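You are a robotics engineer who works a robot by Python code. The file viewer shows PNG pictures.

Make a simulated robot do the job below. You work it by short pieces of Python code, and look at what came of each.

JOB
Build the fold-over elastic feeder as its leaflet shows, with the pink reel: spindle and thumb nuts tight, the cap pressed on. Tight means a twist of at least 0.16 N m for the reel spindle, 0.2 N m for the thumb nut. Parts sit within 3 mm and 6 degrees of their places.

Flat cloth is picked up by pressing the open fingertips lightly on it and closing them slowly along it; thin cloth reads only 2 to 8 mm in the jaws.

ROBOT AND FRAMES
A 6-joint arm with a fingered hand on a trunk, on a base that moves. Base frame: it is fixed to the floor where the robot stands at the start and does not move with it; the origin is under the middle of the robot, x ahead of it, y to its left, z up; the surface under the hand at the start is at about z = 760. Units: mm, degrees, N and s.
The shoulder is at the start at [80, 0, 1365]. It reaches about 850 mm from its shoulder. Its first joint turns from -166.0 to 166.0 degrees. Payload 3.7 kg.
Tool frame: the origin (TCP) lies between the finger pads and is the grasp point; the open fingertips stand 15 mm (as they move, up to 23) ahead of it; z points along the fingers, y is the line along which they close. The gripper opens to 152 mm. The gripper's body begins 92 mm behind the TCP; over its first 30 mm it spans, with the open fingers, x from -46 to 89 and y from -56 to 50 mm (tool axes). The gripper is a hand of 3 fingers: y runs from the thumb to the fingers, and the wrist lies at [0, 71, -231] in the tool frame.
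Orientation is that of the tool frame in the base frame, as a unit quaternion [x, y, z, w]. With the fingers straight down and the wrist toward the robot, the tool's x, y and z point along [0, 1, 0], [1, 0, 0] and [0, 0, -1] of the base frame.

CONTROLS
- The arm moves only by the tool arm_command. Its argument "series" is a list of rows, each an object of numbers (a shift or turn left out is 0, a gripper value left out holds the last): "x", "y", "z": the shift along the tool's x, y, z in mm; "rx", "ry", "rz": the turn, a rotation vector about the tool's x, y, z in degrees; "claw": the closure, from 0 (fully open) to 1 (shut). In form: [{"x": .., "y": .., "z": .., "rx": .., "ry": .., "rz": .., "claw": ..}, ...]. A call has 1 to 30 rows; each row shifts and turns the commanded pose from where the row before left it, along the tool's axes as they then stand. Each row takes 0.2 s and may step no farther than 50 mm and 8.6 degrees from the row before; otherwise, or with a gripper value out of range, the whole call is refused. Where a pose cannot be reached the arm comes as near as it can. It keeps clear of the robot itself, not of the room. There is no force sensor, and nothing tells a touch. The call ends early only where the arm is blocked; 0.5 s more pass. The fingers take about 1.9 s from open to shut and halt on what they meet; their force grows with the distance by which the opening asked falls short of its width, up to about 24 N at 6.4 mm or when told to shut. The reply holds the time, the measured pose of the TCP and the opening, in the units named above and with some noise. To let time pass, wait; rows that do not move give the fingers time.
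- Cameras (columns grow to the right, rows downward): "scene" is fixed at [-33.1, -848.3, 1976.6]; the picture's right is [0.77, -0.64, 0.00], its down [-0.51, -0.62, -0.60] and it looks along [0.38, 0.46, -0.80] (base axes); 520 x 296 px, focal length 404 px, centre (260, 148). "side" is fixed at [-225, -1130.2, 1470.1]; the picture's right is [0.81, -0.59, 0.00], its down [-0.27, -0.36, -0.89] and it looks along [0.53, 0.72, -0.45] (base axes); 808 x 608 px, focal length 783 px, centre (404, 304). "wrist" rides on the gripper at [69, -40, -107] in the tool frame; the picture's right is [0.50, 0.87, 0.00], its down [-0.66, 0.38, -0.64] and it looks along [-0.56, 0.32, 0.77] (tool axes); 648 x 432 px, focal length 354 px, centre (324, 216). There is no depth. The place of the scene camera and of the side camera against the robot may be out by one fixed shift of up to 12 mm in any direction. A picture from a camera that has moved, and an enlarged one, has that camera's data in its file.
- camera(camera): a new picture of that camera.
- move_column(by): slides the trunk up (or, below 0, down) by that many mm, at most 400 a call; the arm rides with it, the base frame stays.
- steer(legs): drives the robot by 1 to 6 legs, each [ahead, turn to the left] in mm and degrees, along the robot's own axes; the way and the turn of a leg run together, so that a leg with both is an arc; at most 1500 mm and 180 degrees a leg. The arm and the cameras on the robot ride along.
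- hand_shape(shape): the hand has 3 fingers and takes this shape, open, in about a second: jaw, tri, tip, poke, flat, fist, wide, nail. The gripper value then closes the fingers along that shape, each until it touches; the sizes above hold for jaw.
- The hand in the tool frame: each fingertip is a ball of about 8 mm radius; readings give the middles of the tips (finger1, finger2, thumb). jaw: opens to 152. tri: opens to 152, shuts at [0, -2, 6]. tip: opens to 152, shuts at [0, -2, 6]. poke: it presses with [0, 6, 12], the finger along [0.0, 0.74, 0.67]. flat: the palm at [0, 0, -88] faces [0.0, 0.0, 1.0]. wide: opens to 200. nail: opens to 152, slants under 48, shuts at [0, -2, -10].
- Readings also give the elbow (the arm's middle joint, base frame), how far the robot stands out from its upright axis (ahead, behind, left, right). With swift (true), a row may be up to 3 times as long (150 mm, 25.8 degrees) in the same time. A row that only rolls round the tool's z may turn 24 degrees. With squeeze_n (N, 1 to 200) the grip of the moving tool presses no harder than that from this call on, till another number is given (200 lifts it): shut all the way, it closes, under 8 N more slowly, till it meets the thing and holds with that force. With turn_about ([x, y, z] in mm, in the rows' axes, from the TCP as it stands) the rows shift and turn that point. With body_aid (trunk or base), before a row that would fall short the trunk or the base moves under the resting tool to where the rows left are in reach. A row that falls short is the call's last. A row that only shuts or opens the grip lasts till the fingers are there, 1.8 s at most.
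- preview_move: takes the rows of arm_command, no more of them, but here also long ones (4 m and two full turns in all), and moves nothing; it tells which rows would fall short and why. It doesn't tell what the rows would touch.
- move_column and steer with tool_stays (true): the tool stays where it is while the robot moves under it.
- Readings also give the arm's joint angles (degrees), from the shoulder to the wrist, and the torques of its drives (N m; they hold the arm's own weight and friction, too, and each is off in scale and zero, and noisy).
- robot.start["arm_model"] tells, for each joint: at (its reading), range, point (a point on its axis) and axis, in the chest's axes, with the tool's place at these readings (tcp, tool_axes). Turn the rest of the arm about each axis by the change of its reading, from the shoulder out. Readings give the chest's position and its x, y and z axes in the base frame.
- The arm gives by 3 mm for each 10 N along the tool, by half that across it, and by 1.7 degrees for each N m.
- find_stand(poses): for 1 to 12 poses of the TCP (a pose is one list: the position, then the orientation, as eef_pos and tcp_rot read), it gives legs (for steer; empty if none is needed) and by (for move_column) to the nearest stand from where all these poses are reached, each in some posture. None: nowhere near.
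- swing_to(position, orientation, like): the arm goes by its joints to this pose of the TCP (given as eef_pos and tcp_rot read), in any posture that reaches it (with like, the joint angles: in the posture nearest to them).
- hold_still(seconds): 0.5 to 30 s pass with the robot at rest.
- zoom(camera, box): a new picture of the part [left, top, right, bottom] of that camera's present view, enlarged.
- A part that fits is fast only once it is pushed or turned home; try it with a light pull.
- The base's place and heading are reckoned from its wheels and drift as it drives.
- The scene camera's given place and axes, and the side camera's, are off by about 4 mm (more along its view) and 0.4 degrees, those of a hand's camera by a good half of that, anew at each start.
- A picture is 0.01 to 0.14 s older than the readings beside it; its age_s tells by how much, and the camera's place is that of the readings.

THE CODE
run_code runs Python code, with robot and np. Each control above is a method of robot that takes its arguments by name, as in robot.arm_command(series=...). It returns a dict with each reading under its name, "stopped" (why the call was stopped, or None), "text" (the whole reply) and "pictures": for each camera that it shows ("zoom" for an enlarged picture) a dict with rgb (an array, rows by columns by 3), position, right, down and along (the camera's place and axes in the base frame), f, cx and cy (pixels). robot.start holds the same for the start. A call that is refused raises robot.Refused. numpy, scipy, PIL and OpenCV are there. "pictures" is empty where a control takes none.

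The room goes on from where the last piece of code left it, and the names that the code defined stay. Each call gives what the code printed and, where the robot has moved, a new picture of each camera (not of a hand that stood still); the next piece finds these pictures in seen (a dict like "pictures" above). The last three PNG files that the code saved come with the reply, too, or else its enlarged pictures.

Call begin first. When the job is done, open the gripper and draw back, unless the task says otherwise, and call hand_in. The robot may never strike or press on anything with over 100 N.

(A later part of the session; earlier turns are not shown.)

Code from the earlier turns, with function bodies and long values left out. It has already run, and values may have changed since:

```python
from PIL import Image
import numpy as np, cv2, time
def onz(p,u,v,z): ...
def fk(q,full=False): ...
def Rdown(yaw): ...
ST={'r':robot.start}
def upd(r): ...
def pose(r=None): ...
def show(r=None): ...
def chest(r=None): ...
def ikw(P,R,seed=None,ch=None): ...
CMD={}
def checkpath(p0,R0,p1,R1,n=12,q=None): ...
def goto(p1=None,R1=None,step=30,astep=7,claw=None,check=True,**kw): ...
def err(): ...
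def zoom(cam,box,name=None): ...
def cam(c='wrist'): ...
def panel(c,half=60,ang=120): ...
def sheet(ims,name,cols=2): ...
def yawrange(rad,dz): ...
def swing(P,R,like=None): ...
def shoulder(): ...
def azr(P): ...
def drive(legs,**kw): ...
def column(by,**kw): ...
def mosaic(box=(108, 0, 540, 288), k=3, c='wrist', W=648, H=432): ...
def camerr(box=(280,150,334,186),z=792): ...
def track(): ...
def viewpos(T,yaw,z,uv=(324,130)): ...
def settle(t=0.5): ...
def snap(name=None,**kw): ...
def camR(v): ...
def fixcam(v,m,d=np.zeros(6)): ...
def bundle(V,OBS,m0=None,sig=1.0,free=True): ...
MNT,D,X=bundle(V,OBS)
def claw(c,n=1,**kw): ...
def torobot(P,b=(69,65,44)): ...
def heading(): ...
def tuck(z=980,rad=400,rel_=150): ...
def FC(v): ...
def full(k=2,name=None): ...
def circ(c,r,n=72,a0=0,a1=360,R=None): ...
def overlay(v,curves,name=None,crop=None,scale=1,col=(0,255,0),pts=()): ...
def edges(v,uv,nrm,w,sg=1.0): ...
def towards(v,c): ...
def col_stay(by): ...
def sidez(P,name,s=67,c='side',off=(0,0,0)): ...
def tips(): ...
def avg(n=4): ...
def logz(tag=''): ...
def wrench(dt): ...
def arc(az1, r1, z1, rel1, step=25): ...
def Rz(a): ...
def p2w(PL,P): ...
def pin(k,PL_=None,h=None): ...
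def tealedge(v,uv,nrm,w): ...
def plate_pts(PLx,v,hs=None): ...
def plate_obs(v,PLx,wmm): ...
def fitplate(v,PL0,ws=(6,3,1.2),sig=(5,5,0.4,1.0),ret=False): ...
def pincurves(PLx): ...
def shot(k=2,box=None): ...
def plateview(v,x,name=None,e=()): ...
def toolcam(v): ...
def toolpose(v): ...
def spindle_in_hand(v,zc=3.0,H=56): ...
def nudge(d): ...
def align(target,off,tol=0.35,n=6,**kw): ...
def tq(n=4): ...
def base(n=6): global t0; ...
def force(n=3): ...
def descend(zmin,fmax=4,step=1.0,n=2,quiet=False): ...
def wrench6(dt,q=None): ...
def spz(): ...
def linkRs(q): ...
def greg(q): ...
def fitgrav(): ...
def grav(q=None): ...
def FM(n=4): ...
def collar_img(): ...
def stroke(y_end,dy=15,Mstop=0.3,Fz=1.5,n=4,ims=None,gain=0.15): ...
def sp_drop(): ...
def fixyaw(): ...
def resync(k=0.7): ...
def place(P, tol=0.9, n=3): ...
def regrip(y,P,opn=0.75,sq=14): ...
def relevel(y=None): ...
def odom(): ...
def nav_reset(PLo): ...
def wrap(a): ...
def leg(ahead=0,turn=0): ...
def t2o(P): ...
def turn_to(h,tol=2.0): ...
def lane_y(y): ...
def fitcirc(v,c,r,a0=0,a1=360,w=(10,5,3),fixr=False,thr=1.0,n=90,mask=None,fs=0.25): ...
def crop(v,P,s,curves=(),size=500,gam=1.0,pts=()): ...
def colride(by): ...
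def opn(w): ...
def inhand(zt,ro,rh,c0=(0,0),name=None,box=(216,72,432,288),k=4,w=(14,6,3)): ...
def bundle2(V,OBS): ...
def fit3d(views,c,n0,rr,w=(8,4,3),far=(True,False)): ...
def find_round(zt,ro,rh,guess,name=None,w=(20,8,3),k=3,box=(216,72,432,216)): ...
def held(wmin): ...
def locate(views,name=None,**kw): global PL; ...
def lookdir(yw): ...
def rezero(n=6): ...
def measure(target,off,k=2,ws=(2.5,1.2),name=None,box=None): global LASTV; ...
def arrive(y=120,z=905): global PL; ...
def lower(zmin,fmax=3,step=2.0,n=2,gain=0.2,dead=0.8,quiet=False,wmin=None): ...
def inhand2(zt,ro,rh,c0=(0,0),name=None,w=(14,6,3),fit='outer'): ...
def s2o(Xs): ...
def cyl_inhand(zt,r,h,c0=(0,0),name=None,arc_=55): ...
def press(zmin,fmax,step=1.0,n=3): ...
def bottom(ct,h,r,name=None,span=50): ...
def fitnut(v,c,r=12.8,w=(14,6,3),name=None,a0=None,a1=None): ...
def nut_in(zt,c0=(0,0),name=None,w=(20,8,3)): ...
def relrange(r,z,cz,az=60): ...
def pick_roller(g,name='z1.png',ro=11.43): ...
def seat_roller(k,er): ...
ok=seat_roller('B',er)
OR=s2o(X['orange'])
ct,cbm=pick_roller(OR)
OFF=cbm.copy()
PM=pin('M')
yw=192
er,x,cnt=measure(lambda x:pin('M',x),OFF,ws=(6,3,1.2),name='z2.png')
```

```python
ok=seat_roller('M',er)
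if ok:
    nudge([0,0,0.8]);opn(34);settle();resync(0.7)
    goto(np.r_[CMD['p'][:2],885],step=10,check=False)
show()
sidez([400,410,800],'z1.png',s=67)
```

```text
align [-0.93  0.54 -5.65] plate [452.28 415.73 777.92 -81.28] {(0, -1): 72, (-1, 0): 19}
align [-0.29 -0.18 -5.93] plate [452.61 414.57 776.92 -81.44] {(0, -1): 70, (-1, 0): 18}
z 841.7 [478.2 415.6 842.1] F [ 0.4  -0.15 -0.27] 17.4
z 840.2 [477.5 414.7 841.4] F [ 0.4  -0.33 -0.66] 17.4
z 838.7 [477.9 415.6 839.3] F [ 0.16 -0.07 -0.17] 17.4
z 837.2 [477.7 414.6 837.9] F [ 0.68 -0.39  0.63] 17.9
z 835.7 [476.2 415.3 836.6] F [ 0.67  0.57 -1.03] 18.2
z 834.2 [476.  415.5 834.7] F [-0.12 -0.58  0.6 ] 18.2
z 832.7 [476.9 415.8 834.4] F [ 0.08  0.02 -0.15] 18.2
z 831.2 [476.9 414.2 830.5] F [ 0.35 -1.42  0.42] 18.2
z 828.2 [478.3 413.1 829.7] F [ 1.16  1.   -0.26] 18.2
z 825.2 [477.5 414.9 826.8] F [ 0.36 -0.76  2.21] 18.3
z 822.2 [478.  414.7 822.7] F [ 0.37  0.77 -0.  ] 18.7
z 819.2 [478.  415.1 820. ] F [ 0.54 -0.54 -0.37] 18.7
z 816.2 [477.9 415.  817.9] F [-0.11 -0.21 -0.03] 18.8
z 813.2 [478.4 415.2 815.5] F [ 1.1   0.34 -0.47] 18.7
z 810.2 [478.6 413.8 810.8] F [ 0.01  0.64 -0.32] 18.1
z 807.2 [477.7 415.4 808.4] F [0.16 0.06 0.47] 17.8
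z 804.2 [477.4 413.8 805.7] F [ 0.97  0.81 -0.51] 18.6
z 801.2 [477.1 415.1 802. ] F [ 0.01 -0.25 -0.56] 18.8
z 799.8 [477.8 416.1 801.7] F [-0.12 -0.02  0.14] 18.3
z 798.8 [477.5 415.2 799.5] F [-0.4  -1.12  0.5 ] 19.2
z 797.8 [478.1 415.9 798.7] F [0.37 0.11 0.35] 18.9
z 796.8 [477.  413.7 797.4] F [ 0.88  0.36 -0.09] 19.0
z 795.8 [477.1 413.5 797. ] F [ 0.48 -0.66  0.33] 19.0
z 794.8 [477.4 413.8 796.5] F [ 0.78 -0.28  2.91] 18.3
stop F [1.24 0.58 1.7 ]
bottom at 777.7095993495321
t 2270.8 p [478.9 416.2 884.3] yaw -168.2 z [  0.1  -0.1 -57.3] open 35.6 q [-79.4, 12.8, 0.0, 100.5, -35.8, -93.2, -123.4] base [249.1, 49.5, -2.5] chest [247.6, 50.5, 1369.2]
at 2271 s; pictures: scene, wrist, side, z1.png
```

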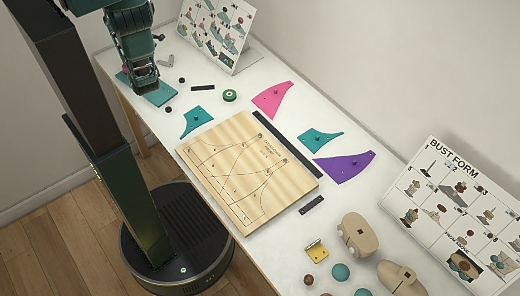

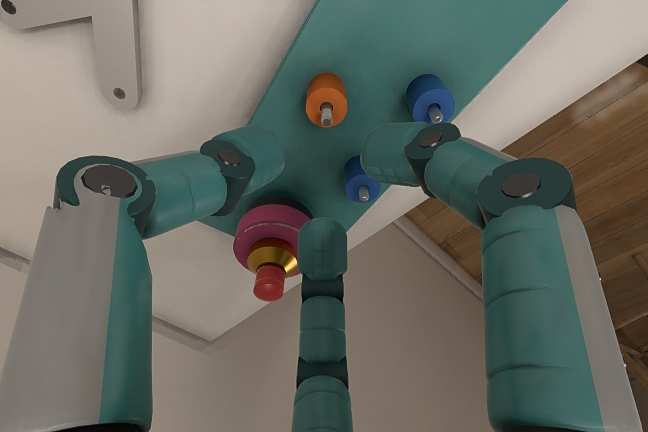

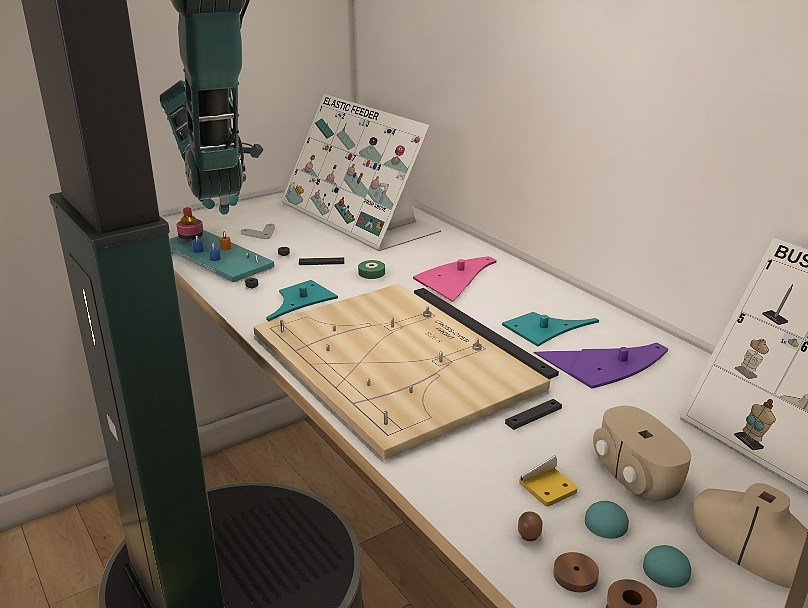

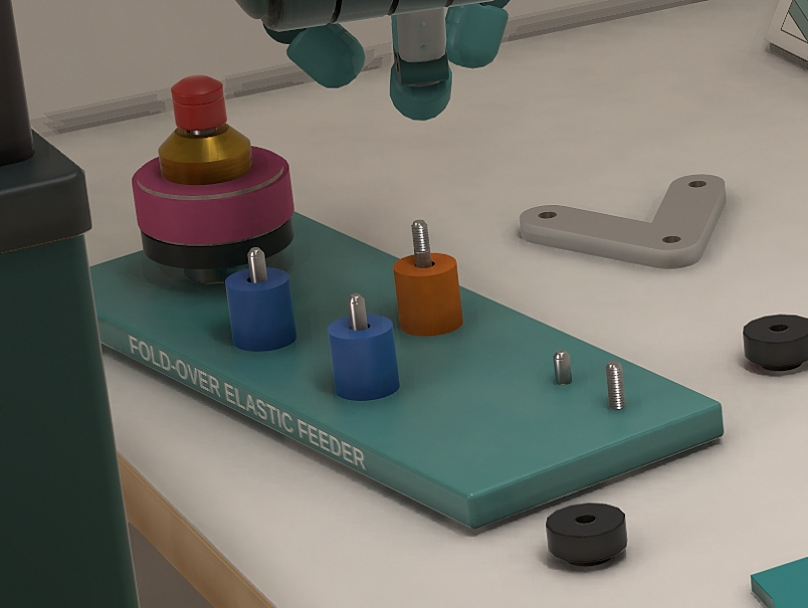

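```python
LK=np.array([s2o(X[k]) for k in ['L0','L1','L2']]);print(LK)
d=LK[0]-LK[1:].mean(0);aL=np.degrees(np.arctan2(d[1],d[0]));d=pin('M')-(pin('A')+pin('B'))/2;aT=np.degrees(np.arctan2(d[1],d[0]));print(aL,aT)
c0,CA=chest()
Gp=LK[0]-10*np.r_[np.cos(np.radians(aL)),np.sin(np.radians(aL)),0];Gt=pin('M')-10*np.r_[np.cos(np.radians(aT)),np.sin(np.radians(aT)),0]
print(azr(Gp),azr(Gt))
for cz in [1220,1260,1300,1340,1380,1420,1460]:
    out=[]
    for P,y in [(np.r_[Gp[:2],758],aL),(np.r_[Gp[:2],850],aL),(np.r_[Gt[:2],850],aT),(np.r_[Gt[:2],798],aT)]:
        q,e=ikw(P,Rdown(y),ch=(np.r_[c0[:2],cz],CA));out.append((round(float(e),1),np.round(q[[1,3,4,5,6]]).astype(int).tolist()))
    print(cz,out)
opn(80)
goto(np.r_[Gp[:2]+[5,-5],860],178,step=15);relevel()
vL=shot(3,(108,0,540,288))
overlay(vL,[circ(p,3.5) for p in LK],'z1.png')
```

```text
[[597.71 452.11 770.02]
 [571.57 505.17 770.54]
 [634.93 498.12 770.3 ]]
-96.38398350722159 8.604121815050707
(np.float64(56.81592243707094), np.float64(495.6553417269824)) (np.float64(69.20408863711349), np.float64(392.43500982167035))
1220 [(0.0, [25, 86, 20, -76, 150]), (0.0, [31, 97, 19, -92, 156]), (156.6, [34, 98, 59, -115, 96]), (121.0, [28, 93, 48, -115, 83])]
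1260 [(0.0, [24, 79, 21, -69, 147]), (0.0, [28, 93, 19, -86, 154]), (130.2, [29, 95, 51, -115, 86]), (87.1, [25, 87, 42, -115, 75])]
1300 [(0.0, [24, 71, 22, -61, 144]), (0.0, [26, 88, 20, -79, 151]), (97.7, [26, 89, 44, -115, 78]), (50.3, [24, 80, 38, -115, 69])]
1340 [(0.0, [25, 60, 25, -52, 139]), (0.0, [24, 81, 20, -71, 148]), (61.5, [24, 82, 39, -115, 70]), (11.6, [23, 71, 35, -115, 63])]
1380 [(0.0, [28, 45, 30, -42, 132]), (0.0, [24, 73, 22, -63, 145]), (23.4, [23, 74, 36, -115, 64]), (0.0, [25, 61, 33, -109, 57])]
1420 [(8.2, [43, 5, 58, -22, 100]), (0.0, [25, 64, 24, -55, 141]), (0.0, [24, 64, 33, -112, 59]), (0.0, [28, 46, 31, -100, 51])]
1460 [(42.1, [41, 2, 62, -14, 94]), (0.0, [27, 50, 28, -45, 135]), (0.0, [26, 51, 31, -103, 53]), (3.2, [43, 5, 31, -77, 37])]
at 2275 s; pictures: scene, wrist, side, z1.png
```

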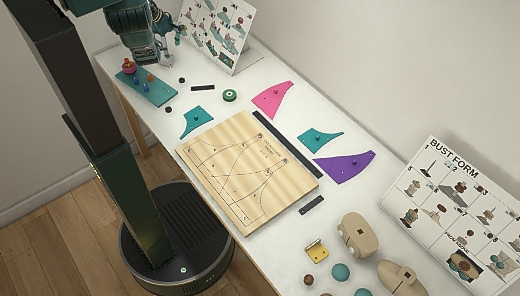

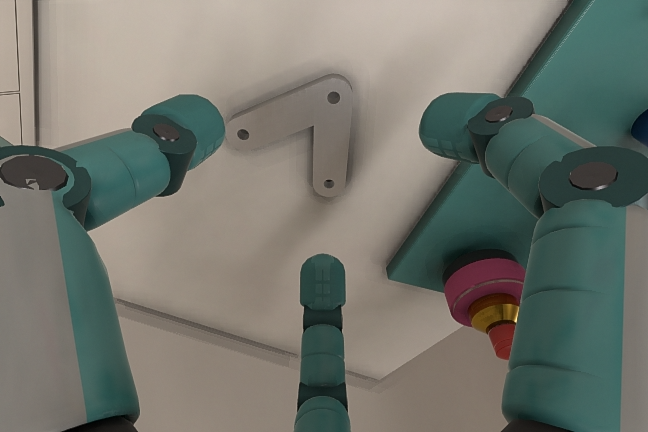

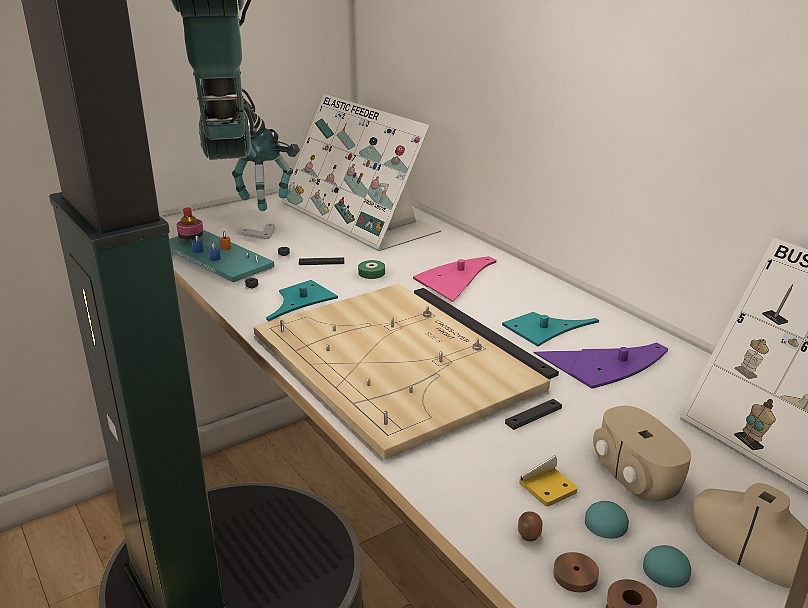

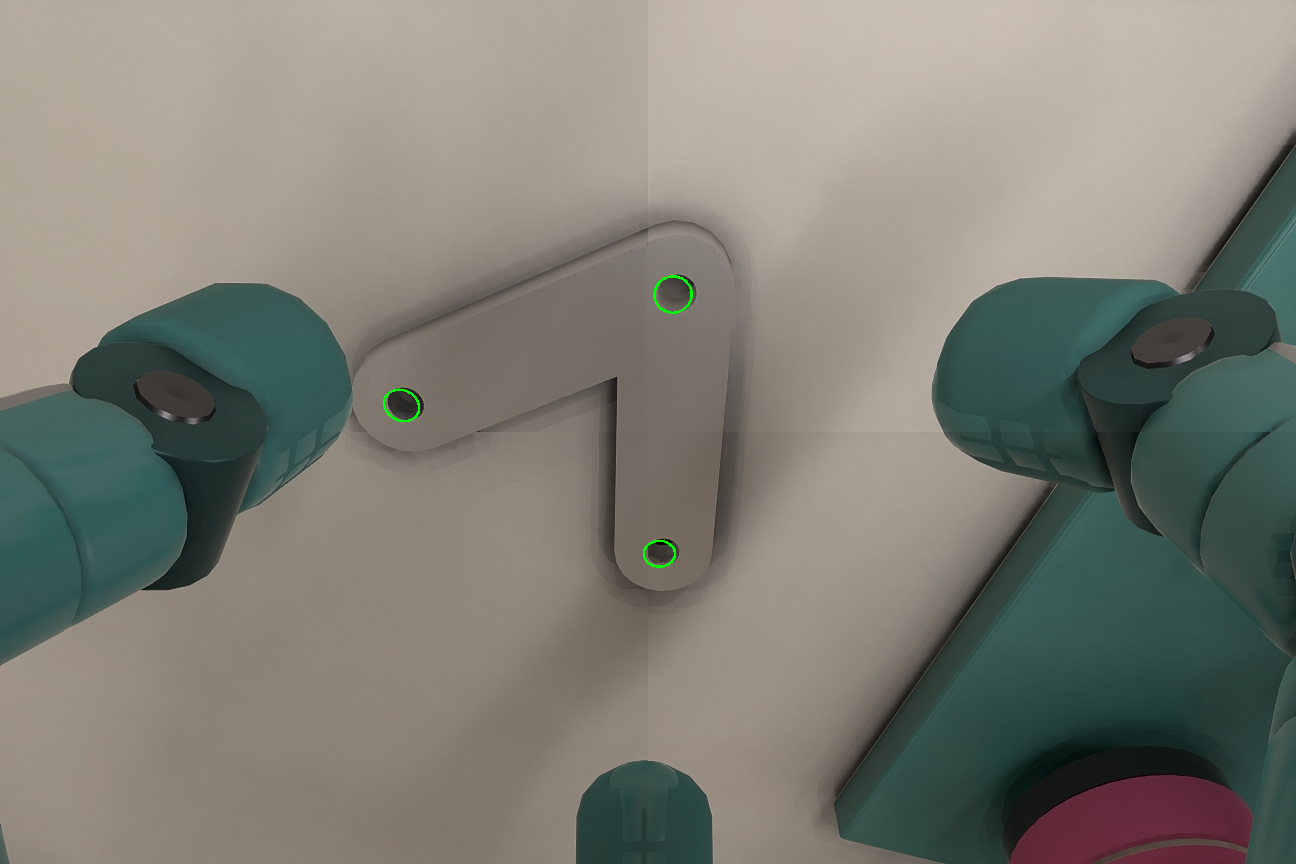

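```python
LKf=[]
for p in LK:
    c,r,q,e=fitcirc(vL,np.r_[p[:2],770.2],3.5,w=(8,4,2));print(c,r,q);LKf.append(c)
LKf=np.array(LKf);print([np.linalg.norm(LKf[i]-LKf[j]) for i,j in [(0,1),(0,2),(1,2)]])
for i in (1,2):
    d=LKf[i]-LKf[0];a=np.degrees(np.arctan2(d[1],d[0]));c,r,q,e=fitcirc(vL,LKf[i],11,a-60,a+60,w=(10,4,2));print('end',c,r,q)
cr=onz(vL,617,377,770.2);print('crotch',cr,np.linalg.norm(cr-LKf[0]))
d=LKf[0]-LKf[1:].mean(0);aL=np.degrees(np.arctan2(d[1],d[0]));print(aL)
opn(44)
goto(np.r_[CMD['p'][:2],920],step=20)
arc(5,430,940,150)
colride(50)
s=shoulder();P=np.r_[s[0]+430,s[1]+30,990]
goto(P,155);show()
q,e=ikw(P,Rdown(215));print(q,e)
```

```text
[597.18 451.49 770.2 ] 3.62 1.0
[570.93 504.48 770.2 ] 3.56 0.9
[634.31 497.47 770.2 ] 3.61 1.0
[np.float64(59.13099894956885), np.float64(59.098074129798654), np.float64(63.762430738849595)]
end [570.95 504.5  770.2 ] 10.89 1.0
end [634.22 497.37 770.2 ] 10.96 1.0
crotch [599.41 471.9  770.2 ] 20.529678382914067
-96.26878254211735
t 2284.8 p [757.1  76.7 990.5] yaw 154.7 z [ -0.2   0.1 -57.3] open 44.1 q [-11.6, 17.3, 0.0, 107.3, -21.2, -90.1, -152.3] base [249.1, 49.5, -2.5] chest [247.8, 49.1, 1417.1]
[ -0.78  17.55   0.   106.72  22.51 -90.26 150.49] 0.001972272939690347
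at 2285 s; pictures: scene, wrist, side
```

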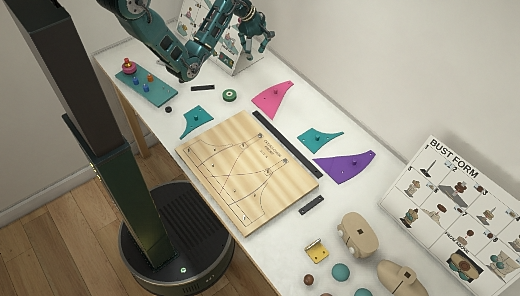

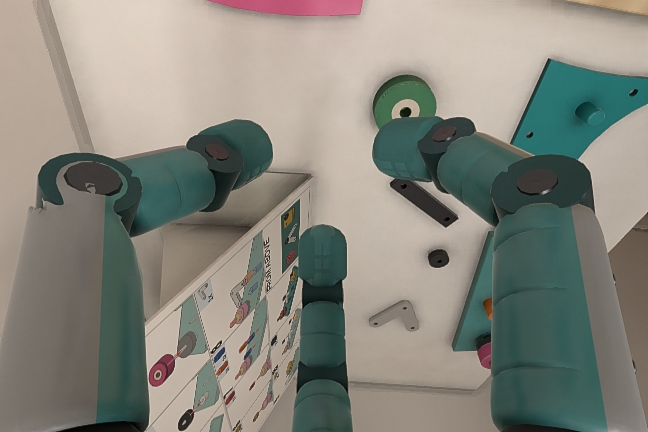

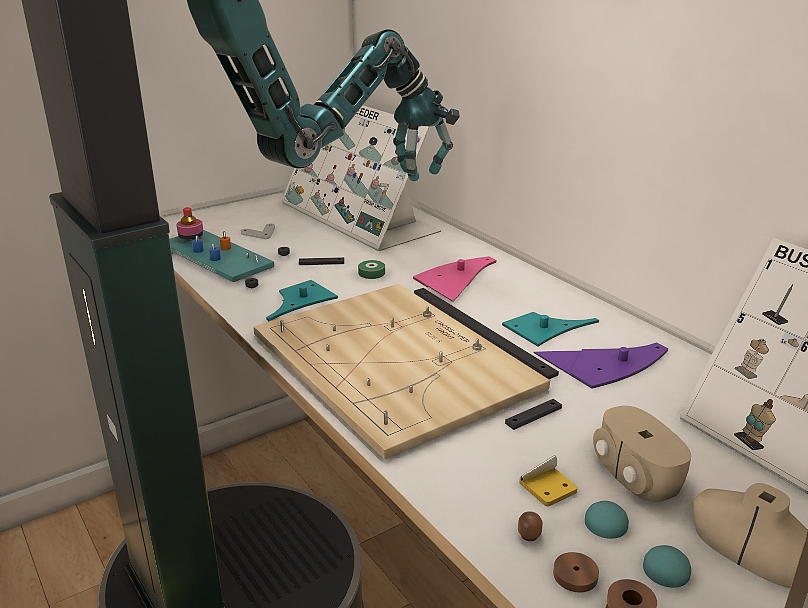

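```python
P=np.r_[s[0]+370,s[1]-70,990]
goto(P,azr(P)[0]+150);settle()
qa=np.array(ST['r']['joint angles']);qb,e=ikw(P,Rdown(azr(P)[0]+210));print(qa,qb,e)
c0,CA=chest()
pts=[]
for t in np.linspace(0,1,13):
    p,R=fk(qa+(qb-qa)*t);pw=c0+CA@p;print(np.round(pw),np.round((CA@R)[:,2],2))
```

```text
[   2.3    9.6    0.   119.3  -22.2  -94.5 -152.8] [ 14.73   9.41   0.   118.83  22.46 -93.88 152.15] 0.007554943260868217
[697. -25. 993.] [-0.  0. -1.]
[729.   8. 998.] [ 0.21  0.23 -0.95]
[ 765.   28. 1016.] [ 0.45  0.37 -0.81]
[ 799.   29. 1042.] [ 0.68  0.38 -0.63]
[ 824.   13. 1067.] [ 0.85  0.27 -0.45]
[ 838.  -16. 1085.] [ 0.95  0.07 -0.32]
[ 839.  -51. 1092.] [ 0.95 -0.18 -0.27]
[ 826.  -84. 1085.] [ 0.86 -0.4  -0.32]
[ 802. -106. 1066.] [ 0.7  -0.56 -0.45]
[ 772. -112. 1040.] [ 0.5  -0.6  -0.63]
[ 742.  -98. 1014.] [ 0.29 -0.51 -0.81]
[715. -67. 996.] [ 0.12 -0.29 -0.95]
[698. -24. 990.] [ 0.  0. -1.]
at 2287 s; pictures: scene, wrist, side
```

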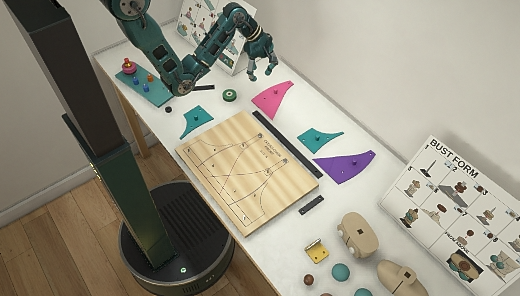

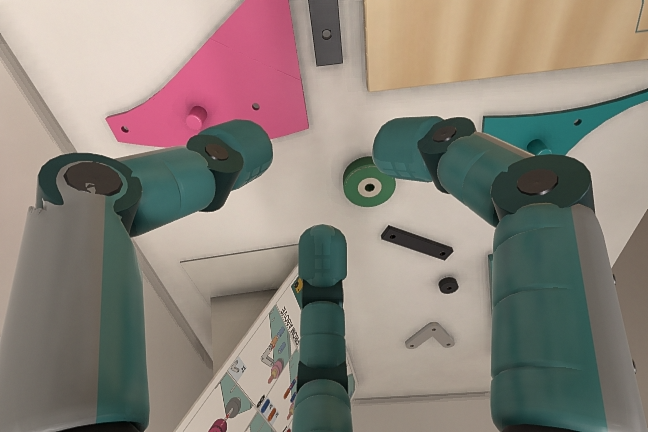

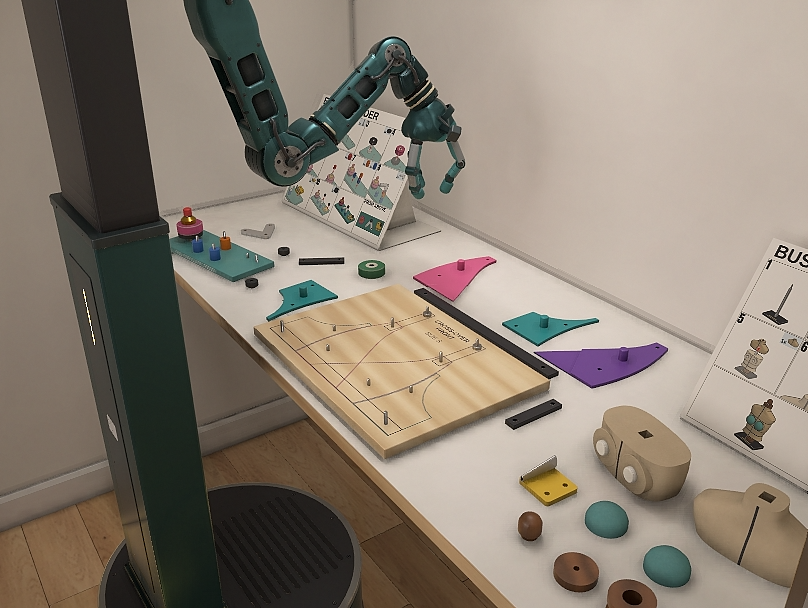

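```python
swing(P,azr(P)[0]+210,like=qb);settle();show()
upd(robot.hand_shape(shape='nail'));opn(45)
uL=np.r_[np.cos(np.radians(aL)),np.sin(np.radians(aL)),0]
Gp=LKf[0]-10.6*uL
a,r_=azr(Gp)
arc(a,430,930,aL-a,step=25)
col_stay(-70);resync(1.0)
goto(np.r_[Gp[:2],900],aL,step=15)
goto(np.r_[Gp[:2],800],aL,step=15);relevel();place(np.r_[Gp[:2],800]);show()
v=shot(3,(108,0,540,288));print(tips())
overlay(v,[circ(p,3.6) for p in LKf],'z1.png')
```

```text
t 2293.7 p [697.5 -23.7 989.2] yaw -160.6 z [  0.3  -0.  -57.3] open 44.1 q [15.0, 9.1, 0.0, 119.0, 22.6, -93.6, 151.8] base [249.1, 49.5, -2.5] chest [247.6, 49.4, 1417.1]
col [248.9, 49.4, 1351.1] (array([-1.37,  0.53, -1.1 ]), array([ 0.  ,  0.  , -0.15]))
t 2309.9 p [599.7 462.6 800.3] yaw -96.4 z [  0.   -0.  -57.3] open 44.1 q [-55.0, 23.9, 0.0, 69.1, 22.5, -59.3, 143.3] base [249.1, 49.5, -2.5] chest [248.8, 49.4, 1351.1]
[[ 26.5  15.   -9.5]
 [-27.   14.4 -10.2]
 [  0.7 -30.9  -9.8]]
at 2310 s; pictures: scene, wrist, side, z1.png
```

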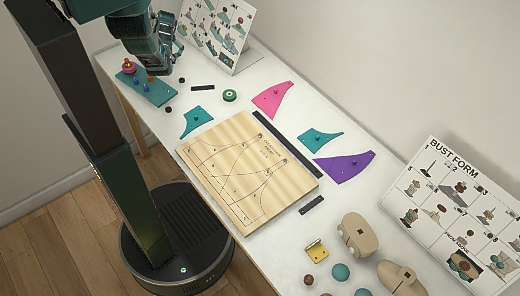

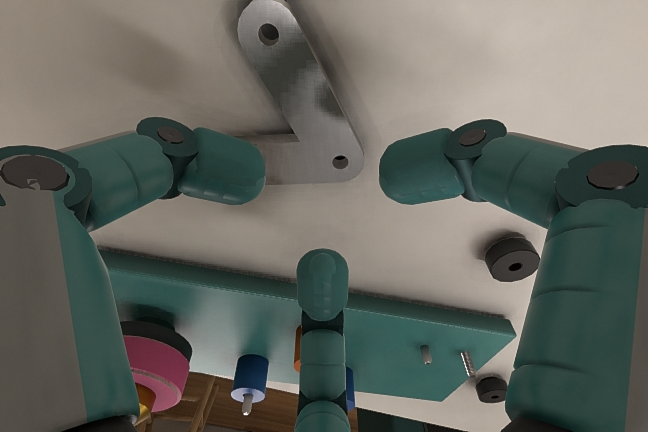

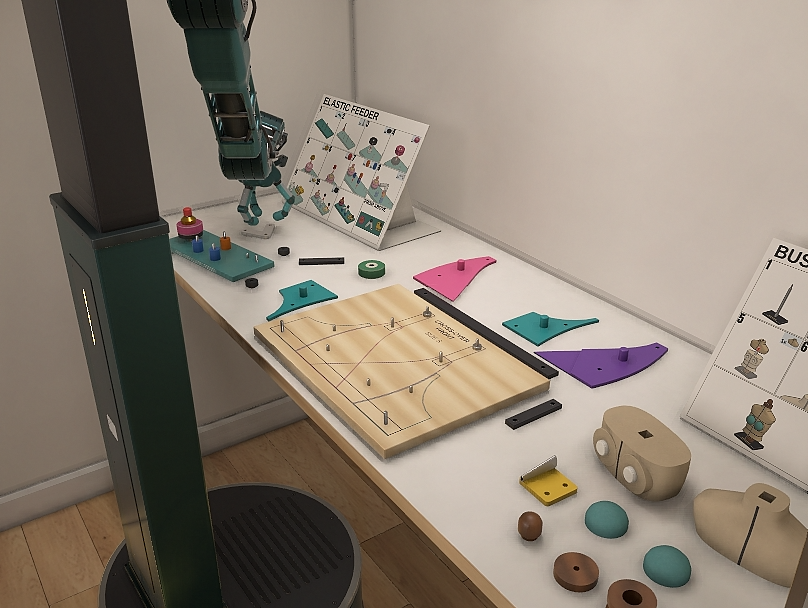

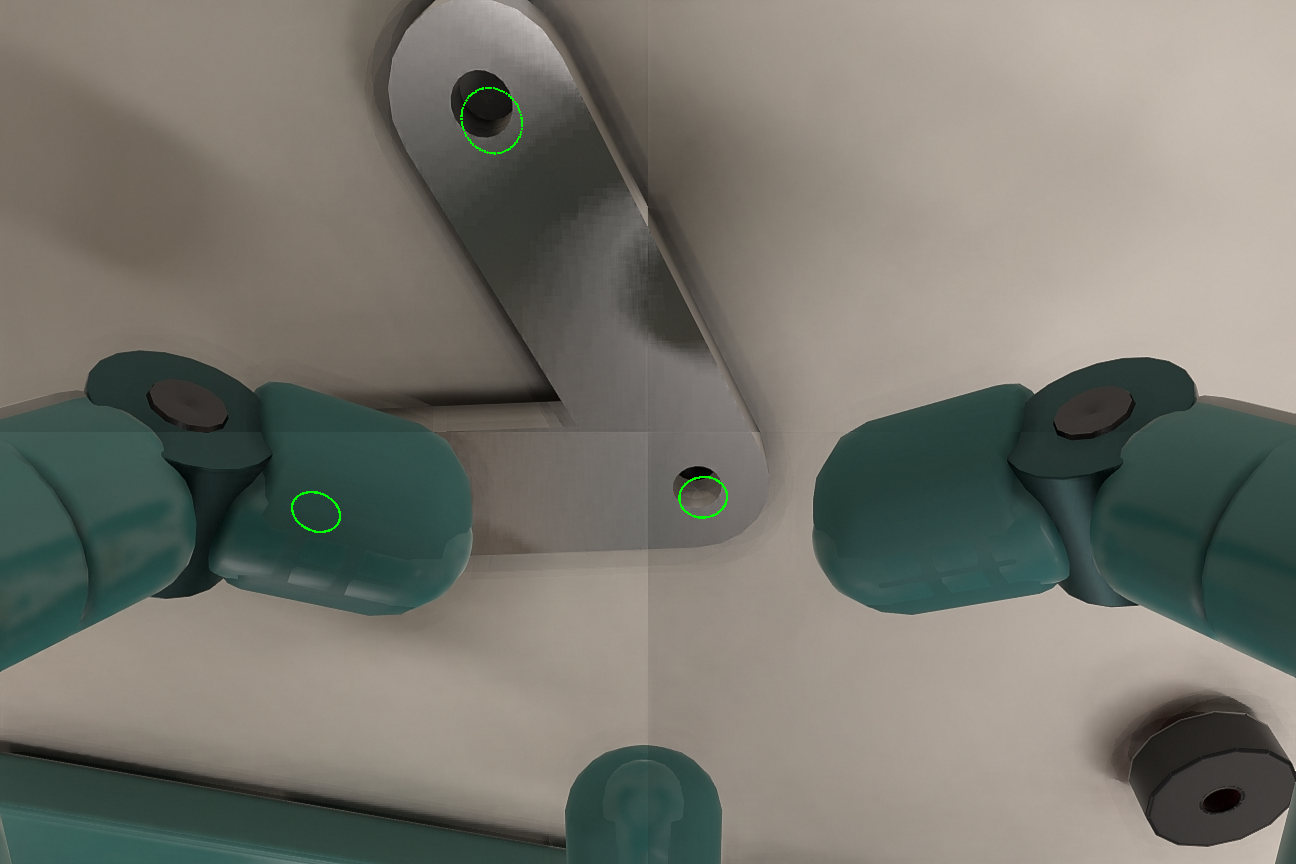

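```python
LM=np.array([[0,0,0],[-50,32,0],[-50,-32,0.]])  # apex, left arm, right arm (link axes: x toward the apex)
def link_fit(v,g0,g2,w=(24,10,4,2),name=None):
    c0,r0,q0,e0=fitcirc(v,g0,3.6,w=w[:2],fixr=True);c0,r0,q0,e0=fitcirc(v,c0,3.6,w=w[2:])
    c2,r2,q2,e2=fitcirc(v,g2,3.6,w=w[:2],fixr=True);c2,r2,q2,e2=fitcirc(v,c2,3.6,w=w[2:])
    print('L0',c0,r0,q0,'L2',c2,r2,q2,'d %.2f'%np.linalg.norm(c2-c0))
    if name: overlay(v,[circ(c0,r0),circ(c2,r2)],name)
    return c0,c2
g0=onz(v,697,486,770.2);g2=onz(v,482,103,770.2)
c0_,c2_=link_fit(v,g0,g2,w=(10,6,4,2))
d=c2_-c0_;aL2=np.degrees(np.arctan2(d[1],d[0]))-180+32.62;print(aL2,(aL2+180)%360-180)
```

```text
L0 [598.42 453.09 770.2 ] 3.63 1.0 L2 [635.56 499.16 770.2 ] 3.63 1.0 d 59.18
-96.25854681983486 -96.25854681983486
at 2310 s; pictures: none, as the robot has not moved
```

```python
Gp=c0_-10.6*uL;p,R=toolpose(v)
nudge(np.r_[(Gp-p)[:2],0])
goto(np.r_[CMD['p'][:2],771+CMD['p'][2]-pose()[0][2]],step=6,check=False);settle()
def link_tool(name=None,zt=None,w=(24,10,4,2),g=None):
    vv=shot(3,(108,0,540,288));t=toolcam(vv);ST['t']=t;ST['v']=vv
    if zt is None: zt=toolpose(vv)[0][2]-770.2
    g0,g2=(np.array([0,10.6,zt]),np.array([32,-39.4,zt])) if g is None else g
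    c0,c2=link_fit(t,g0,g2,w=w,name=name)
    d=c2-c0;ang=np.degrees(np.arctan2(d[1],d[0]))+57.38
    print('angle in tool %.2f'%ang)
    return c0,c2,ang
l0,l2,ang=link_tool('z1.png');show()
```

```text
L0 [-0.09 10.08 -0.79] 3.64 1.0 L2 [ 31.73 -39.72  -0.79] 3.63 1.0 d 59.10
angle in tool -0.04
t 2313.6 p [600.  463.5 769.6] yaw -96.4 z [  0.   -0.  -57.3] open 44.1 q [-55.1, 25.1, 0.0, 60.3, 24.5, -52.3, 139.7] base [249.1, 49.5, -2.5] chest [248.8, 49.4, 1351.1]
at 2314 s; pictures: scene, wrist, side, z1.png
```

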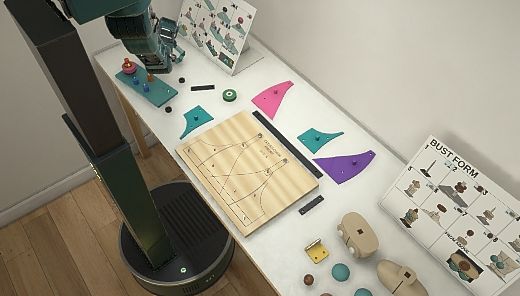

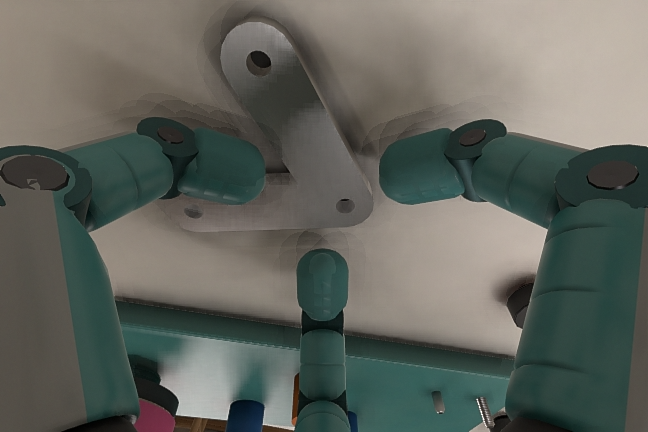

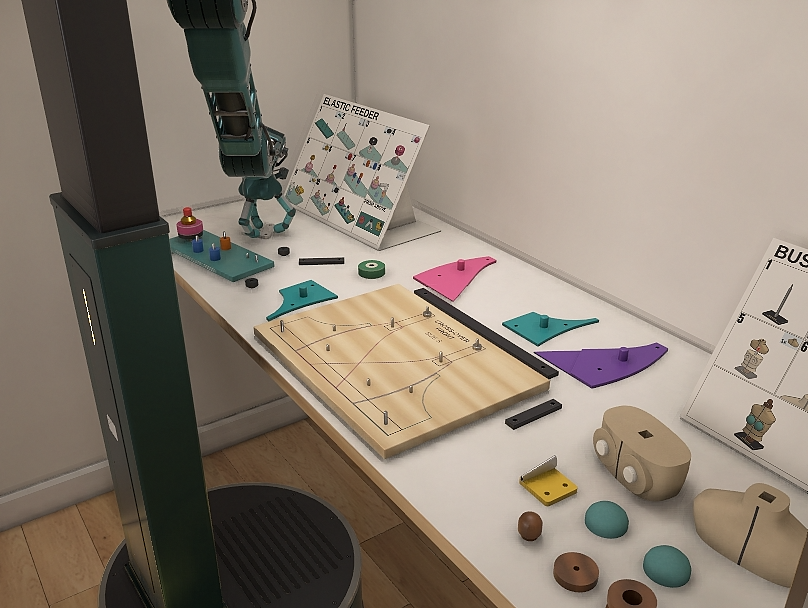

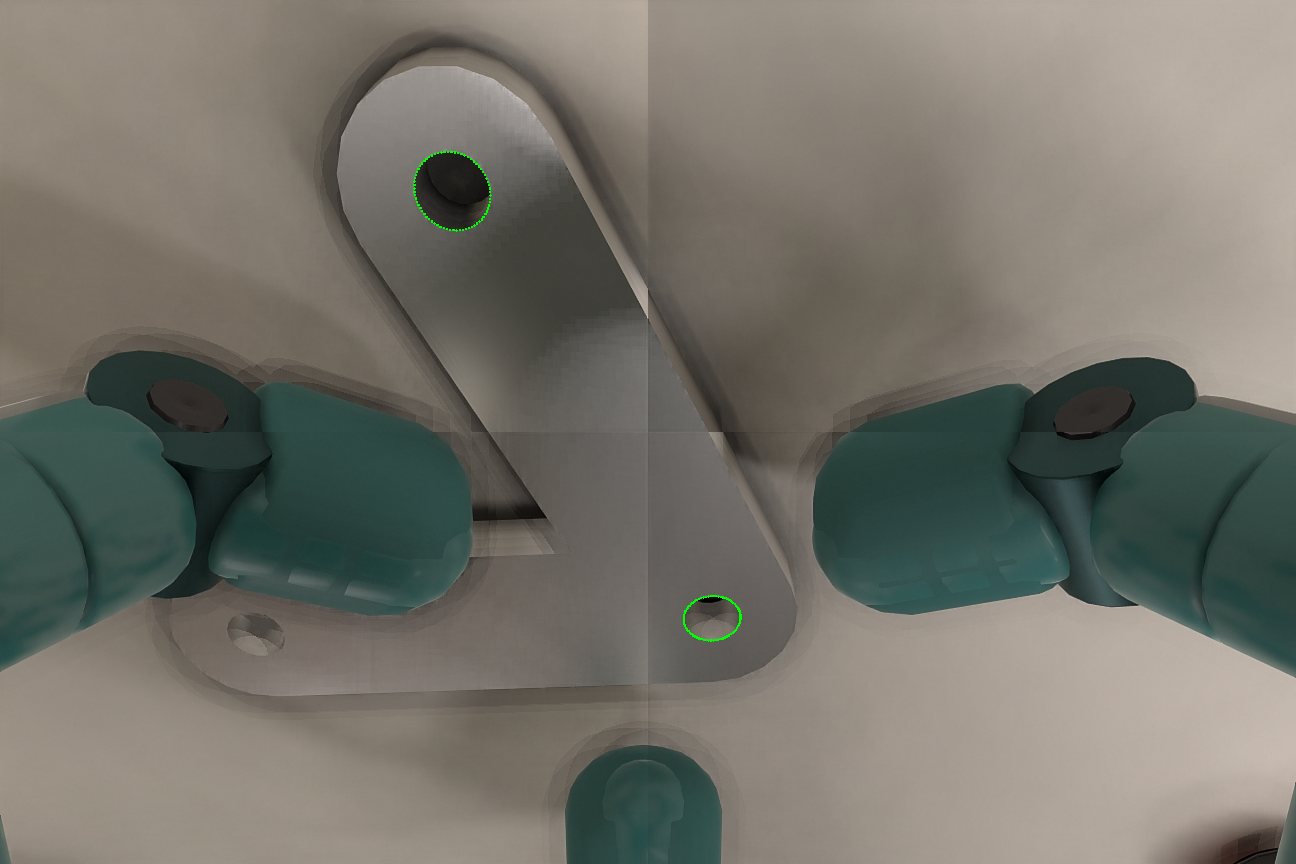

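```python
p,R=pose();nudge(R@np.r_[l0[:2]-[0,12.6],0])
base(6)
F=descend(755,fmax=1.8,step=1.5)
show();print(tips())
l0,l2,ang=link_tool('z1.png',g=(np.array([0,12.6,pose()[0][2]-770.2]),np.array([32,-37.4,pose()[0][2]-770.2])))
```

```text
z 768.4 meas 768.2 F [-0.01  0.06 -0.58]
z 766.9 meas 766.6 F [ 0.05  0.06 -0.42]
z 765.4 meas 763.7 F [-0.08  0.46 -0.36]
z 763.9 meas 764.2 F [-0.05  0.11 -0.24]
z 762.4 meas 762.4 F [ 0.13  0.22 -0.36]
z 760.9 meas 761.5 F [ 0.22  0.27 -0.44]
z 759.4 meas 759.8 F [ 0.07  0.4  -0.29]
z 757.9 meas 759.2 F [0.3  0.61 0.11]
z 756.4 meas 757.9 F [0.62 0.64 2.55]
t 2332.9 p [599.5 466.8 758.1] yaw -96.4 z [  0.   -0.  -57.3] open 46.6 q [-55.3, 26.6, 0.0, 55.1, 25.7, -48.8, 137.9] base [249.1, 49.5, -2.5] chest [248.5, 48.9, 1351.1]
[[ 26.9  15.  -10. ]
 [-26.6  15.3 -10.2]
 [  0.2 -30.7  -9.6]]
L0 [ -0.51  13.79 -12.1 ] 3.65 0.99 L2 [ 31.41 -36.18 -12.1 ] 3.64 1.0 d 59.30
angle in tool -0.06
at 2333 s; pictures: scene, wrist, side, z1.png
```

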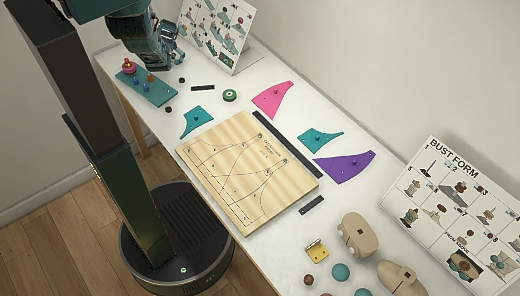

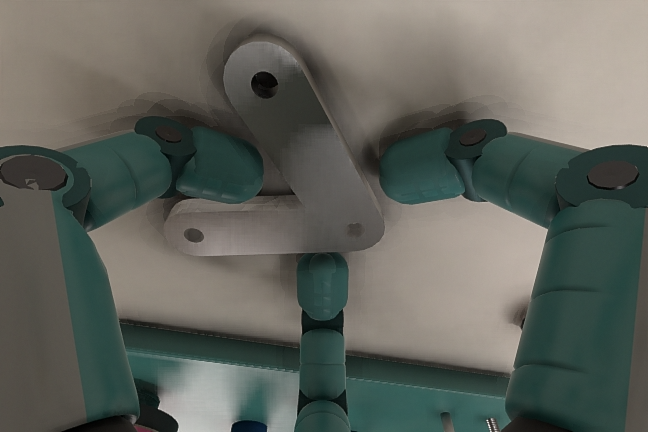

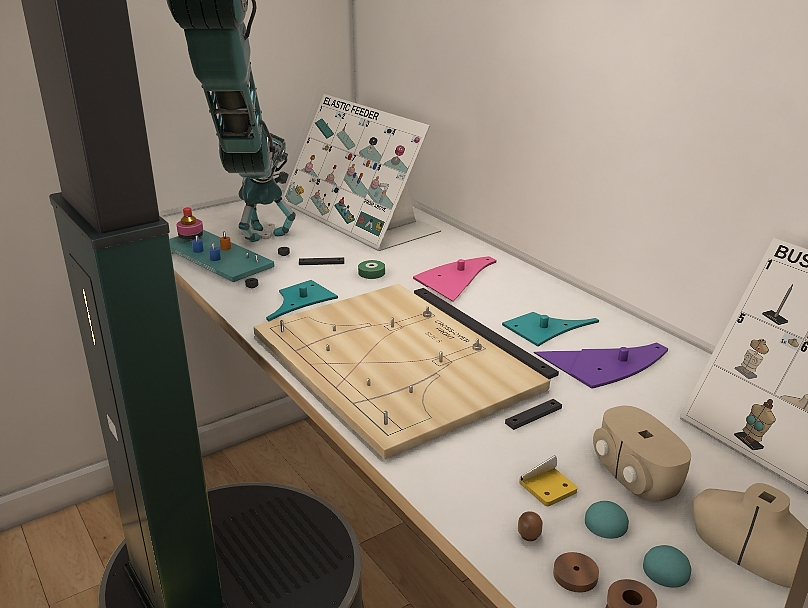

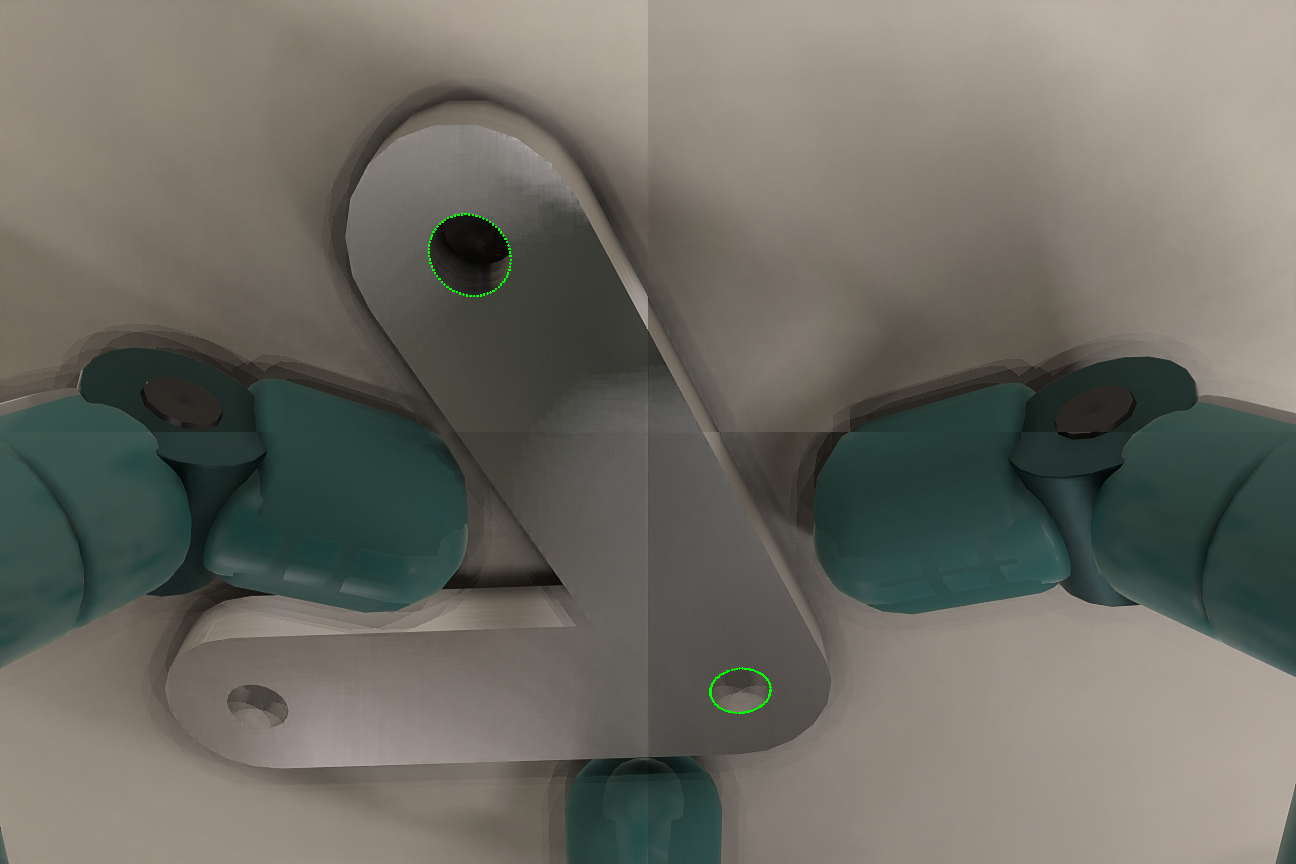

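```python
nudge([0,0,0.8])
claw(1.0,squeeze_n=5);settle();print(ST['r']['opening'],tips())
claw(1.0,squeeze_n=10);settle();print(ST['r']['opening'],tips())
goto(CMD['p']+[0,0,14],step=3,check=False);settle();print(ST['r']['opening'],tips())
vv=shot(3,(108,0,540,288));t=toolcam(vv);Image.fromarray(vv['rgb']).save('z1.png')
sidez([545,460,775],'z2.png',s=45)
```

```text
31.3 [[ 19.7  12.1 -11.2]
 [-20.2  11.3 -11.3]
 [ -0.3 -22.9 -11.1]]
30.3 [[ 19.3  11.1  -9.9]
 [-19.   10.7 -11.7]
 [ -0.3 -22.9 -11.1]]
29.9 [[ 19.3  11.1  -9.9]
 [-19.   10.7 -11.7]
 [ -0.3 -22.9 -11.1]]
at 2339 s; pictures: scene, wrist, side, z1.png, z2.png
```

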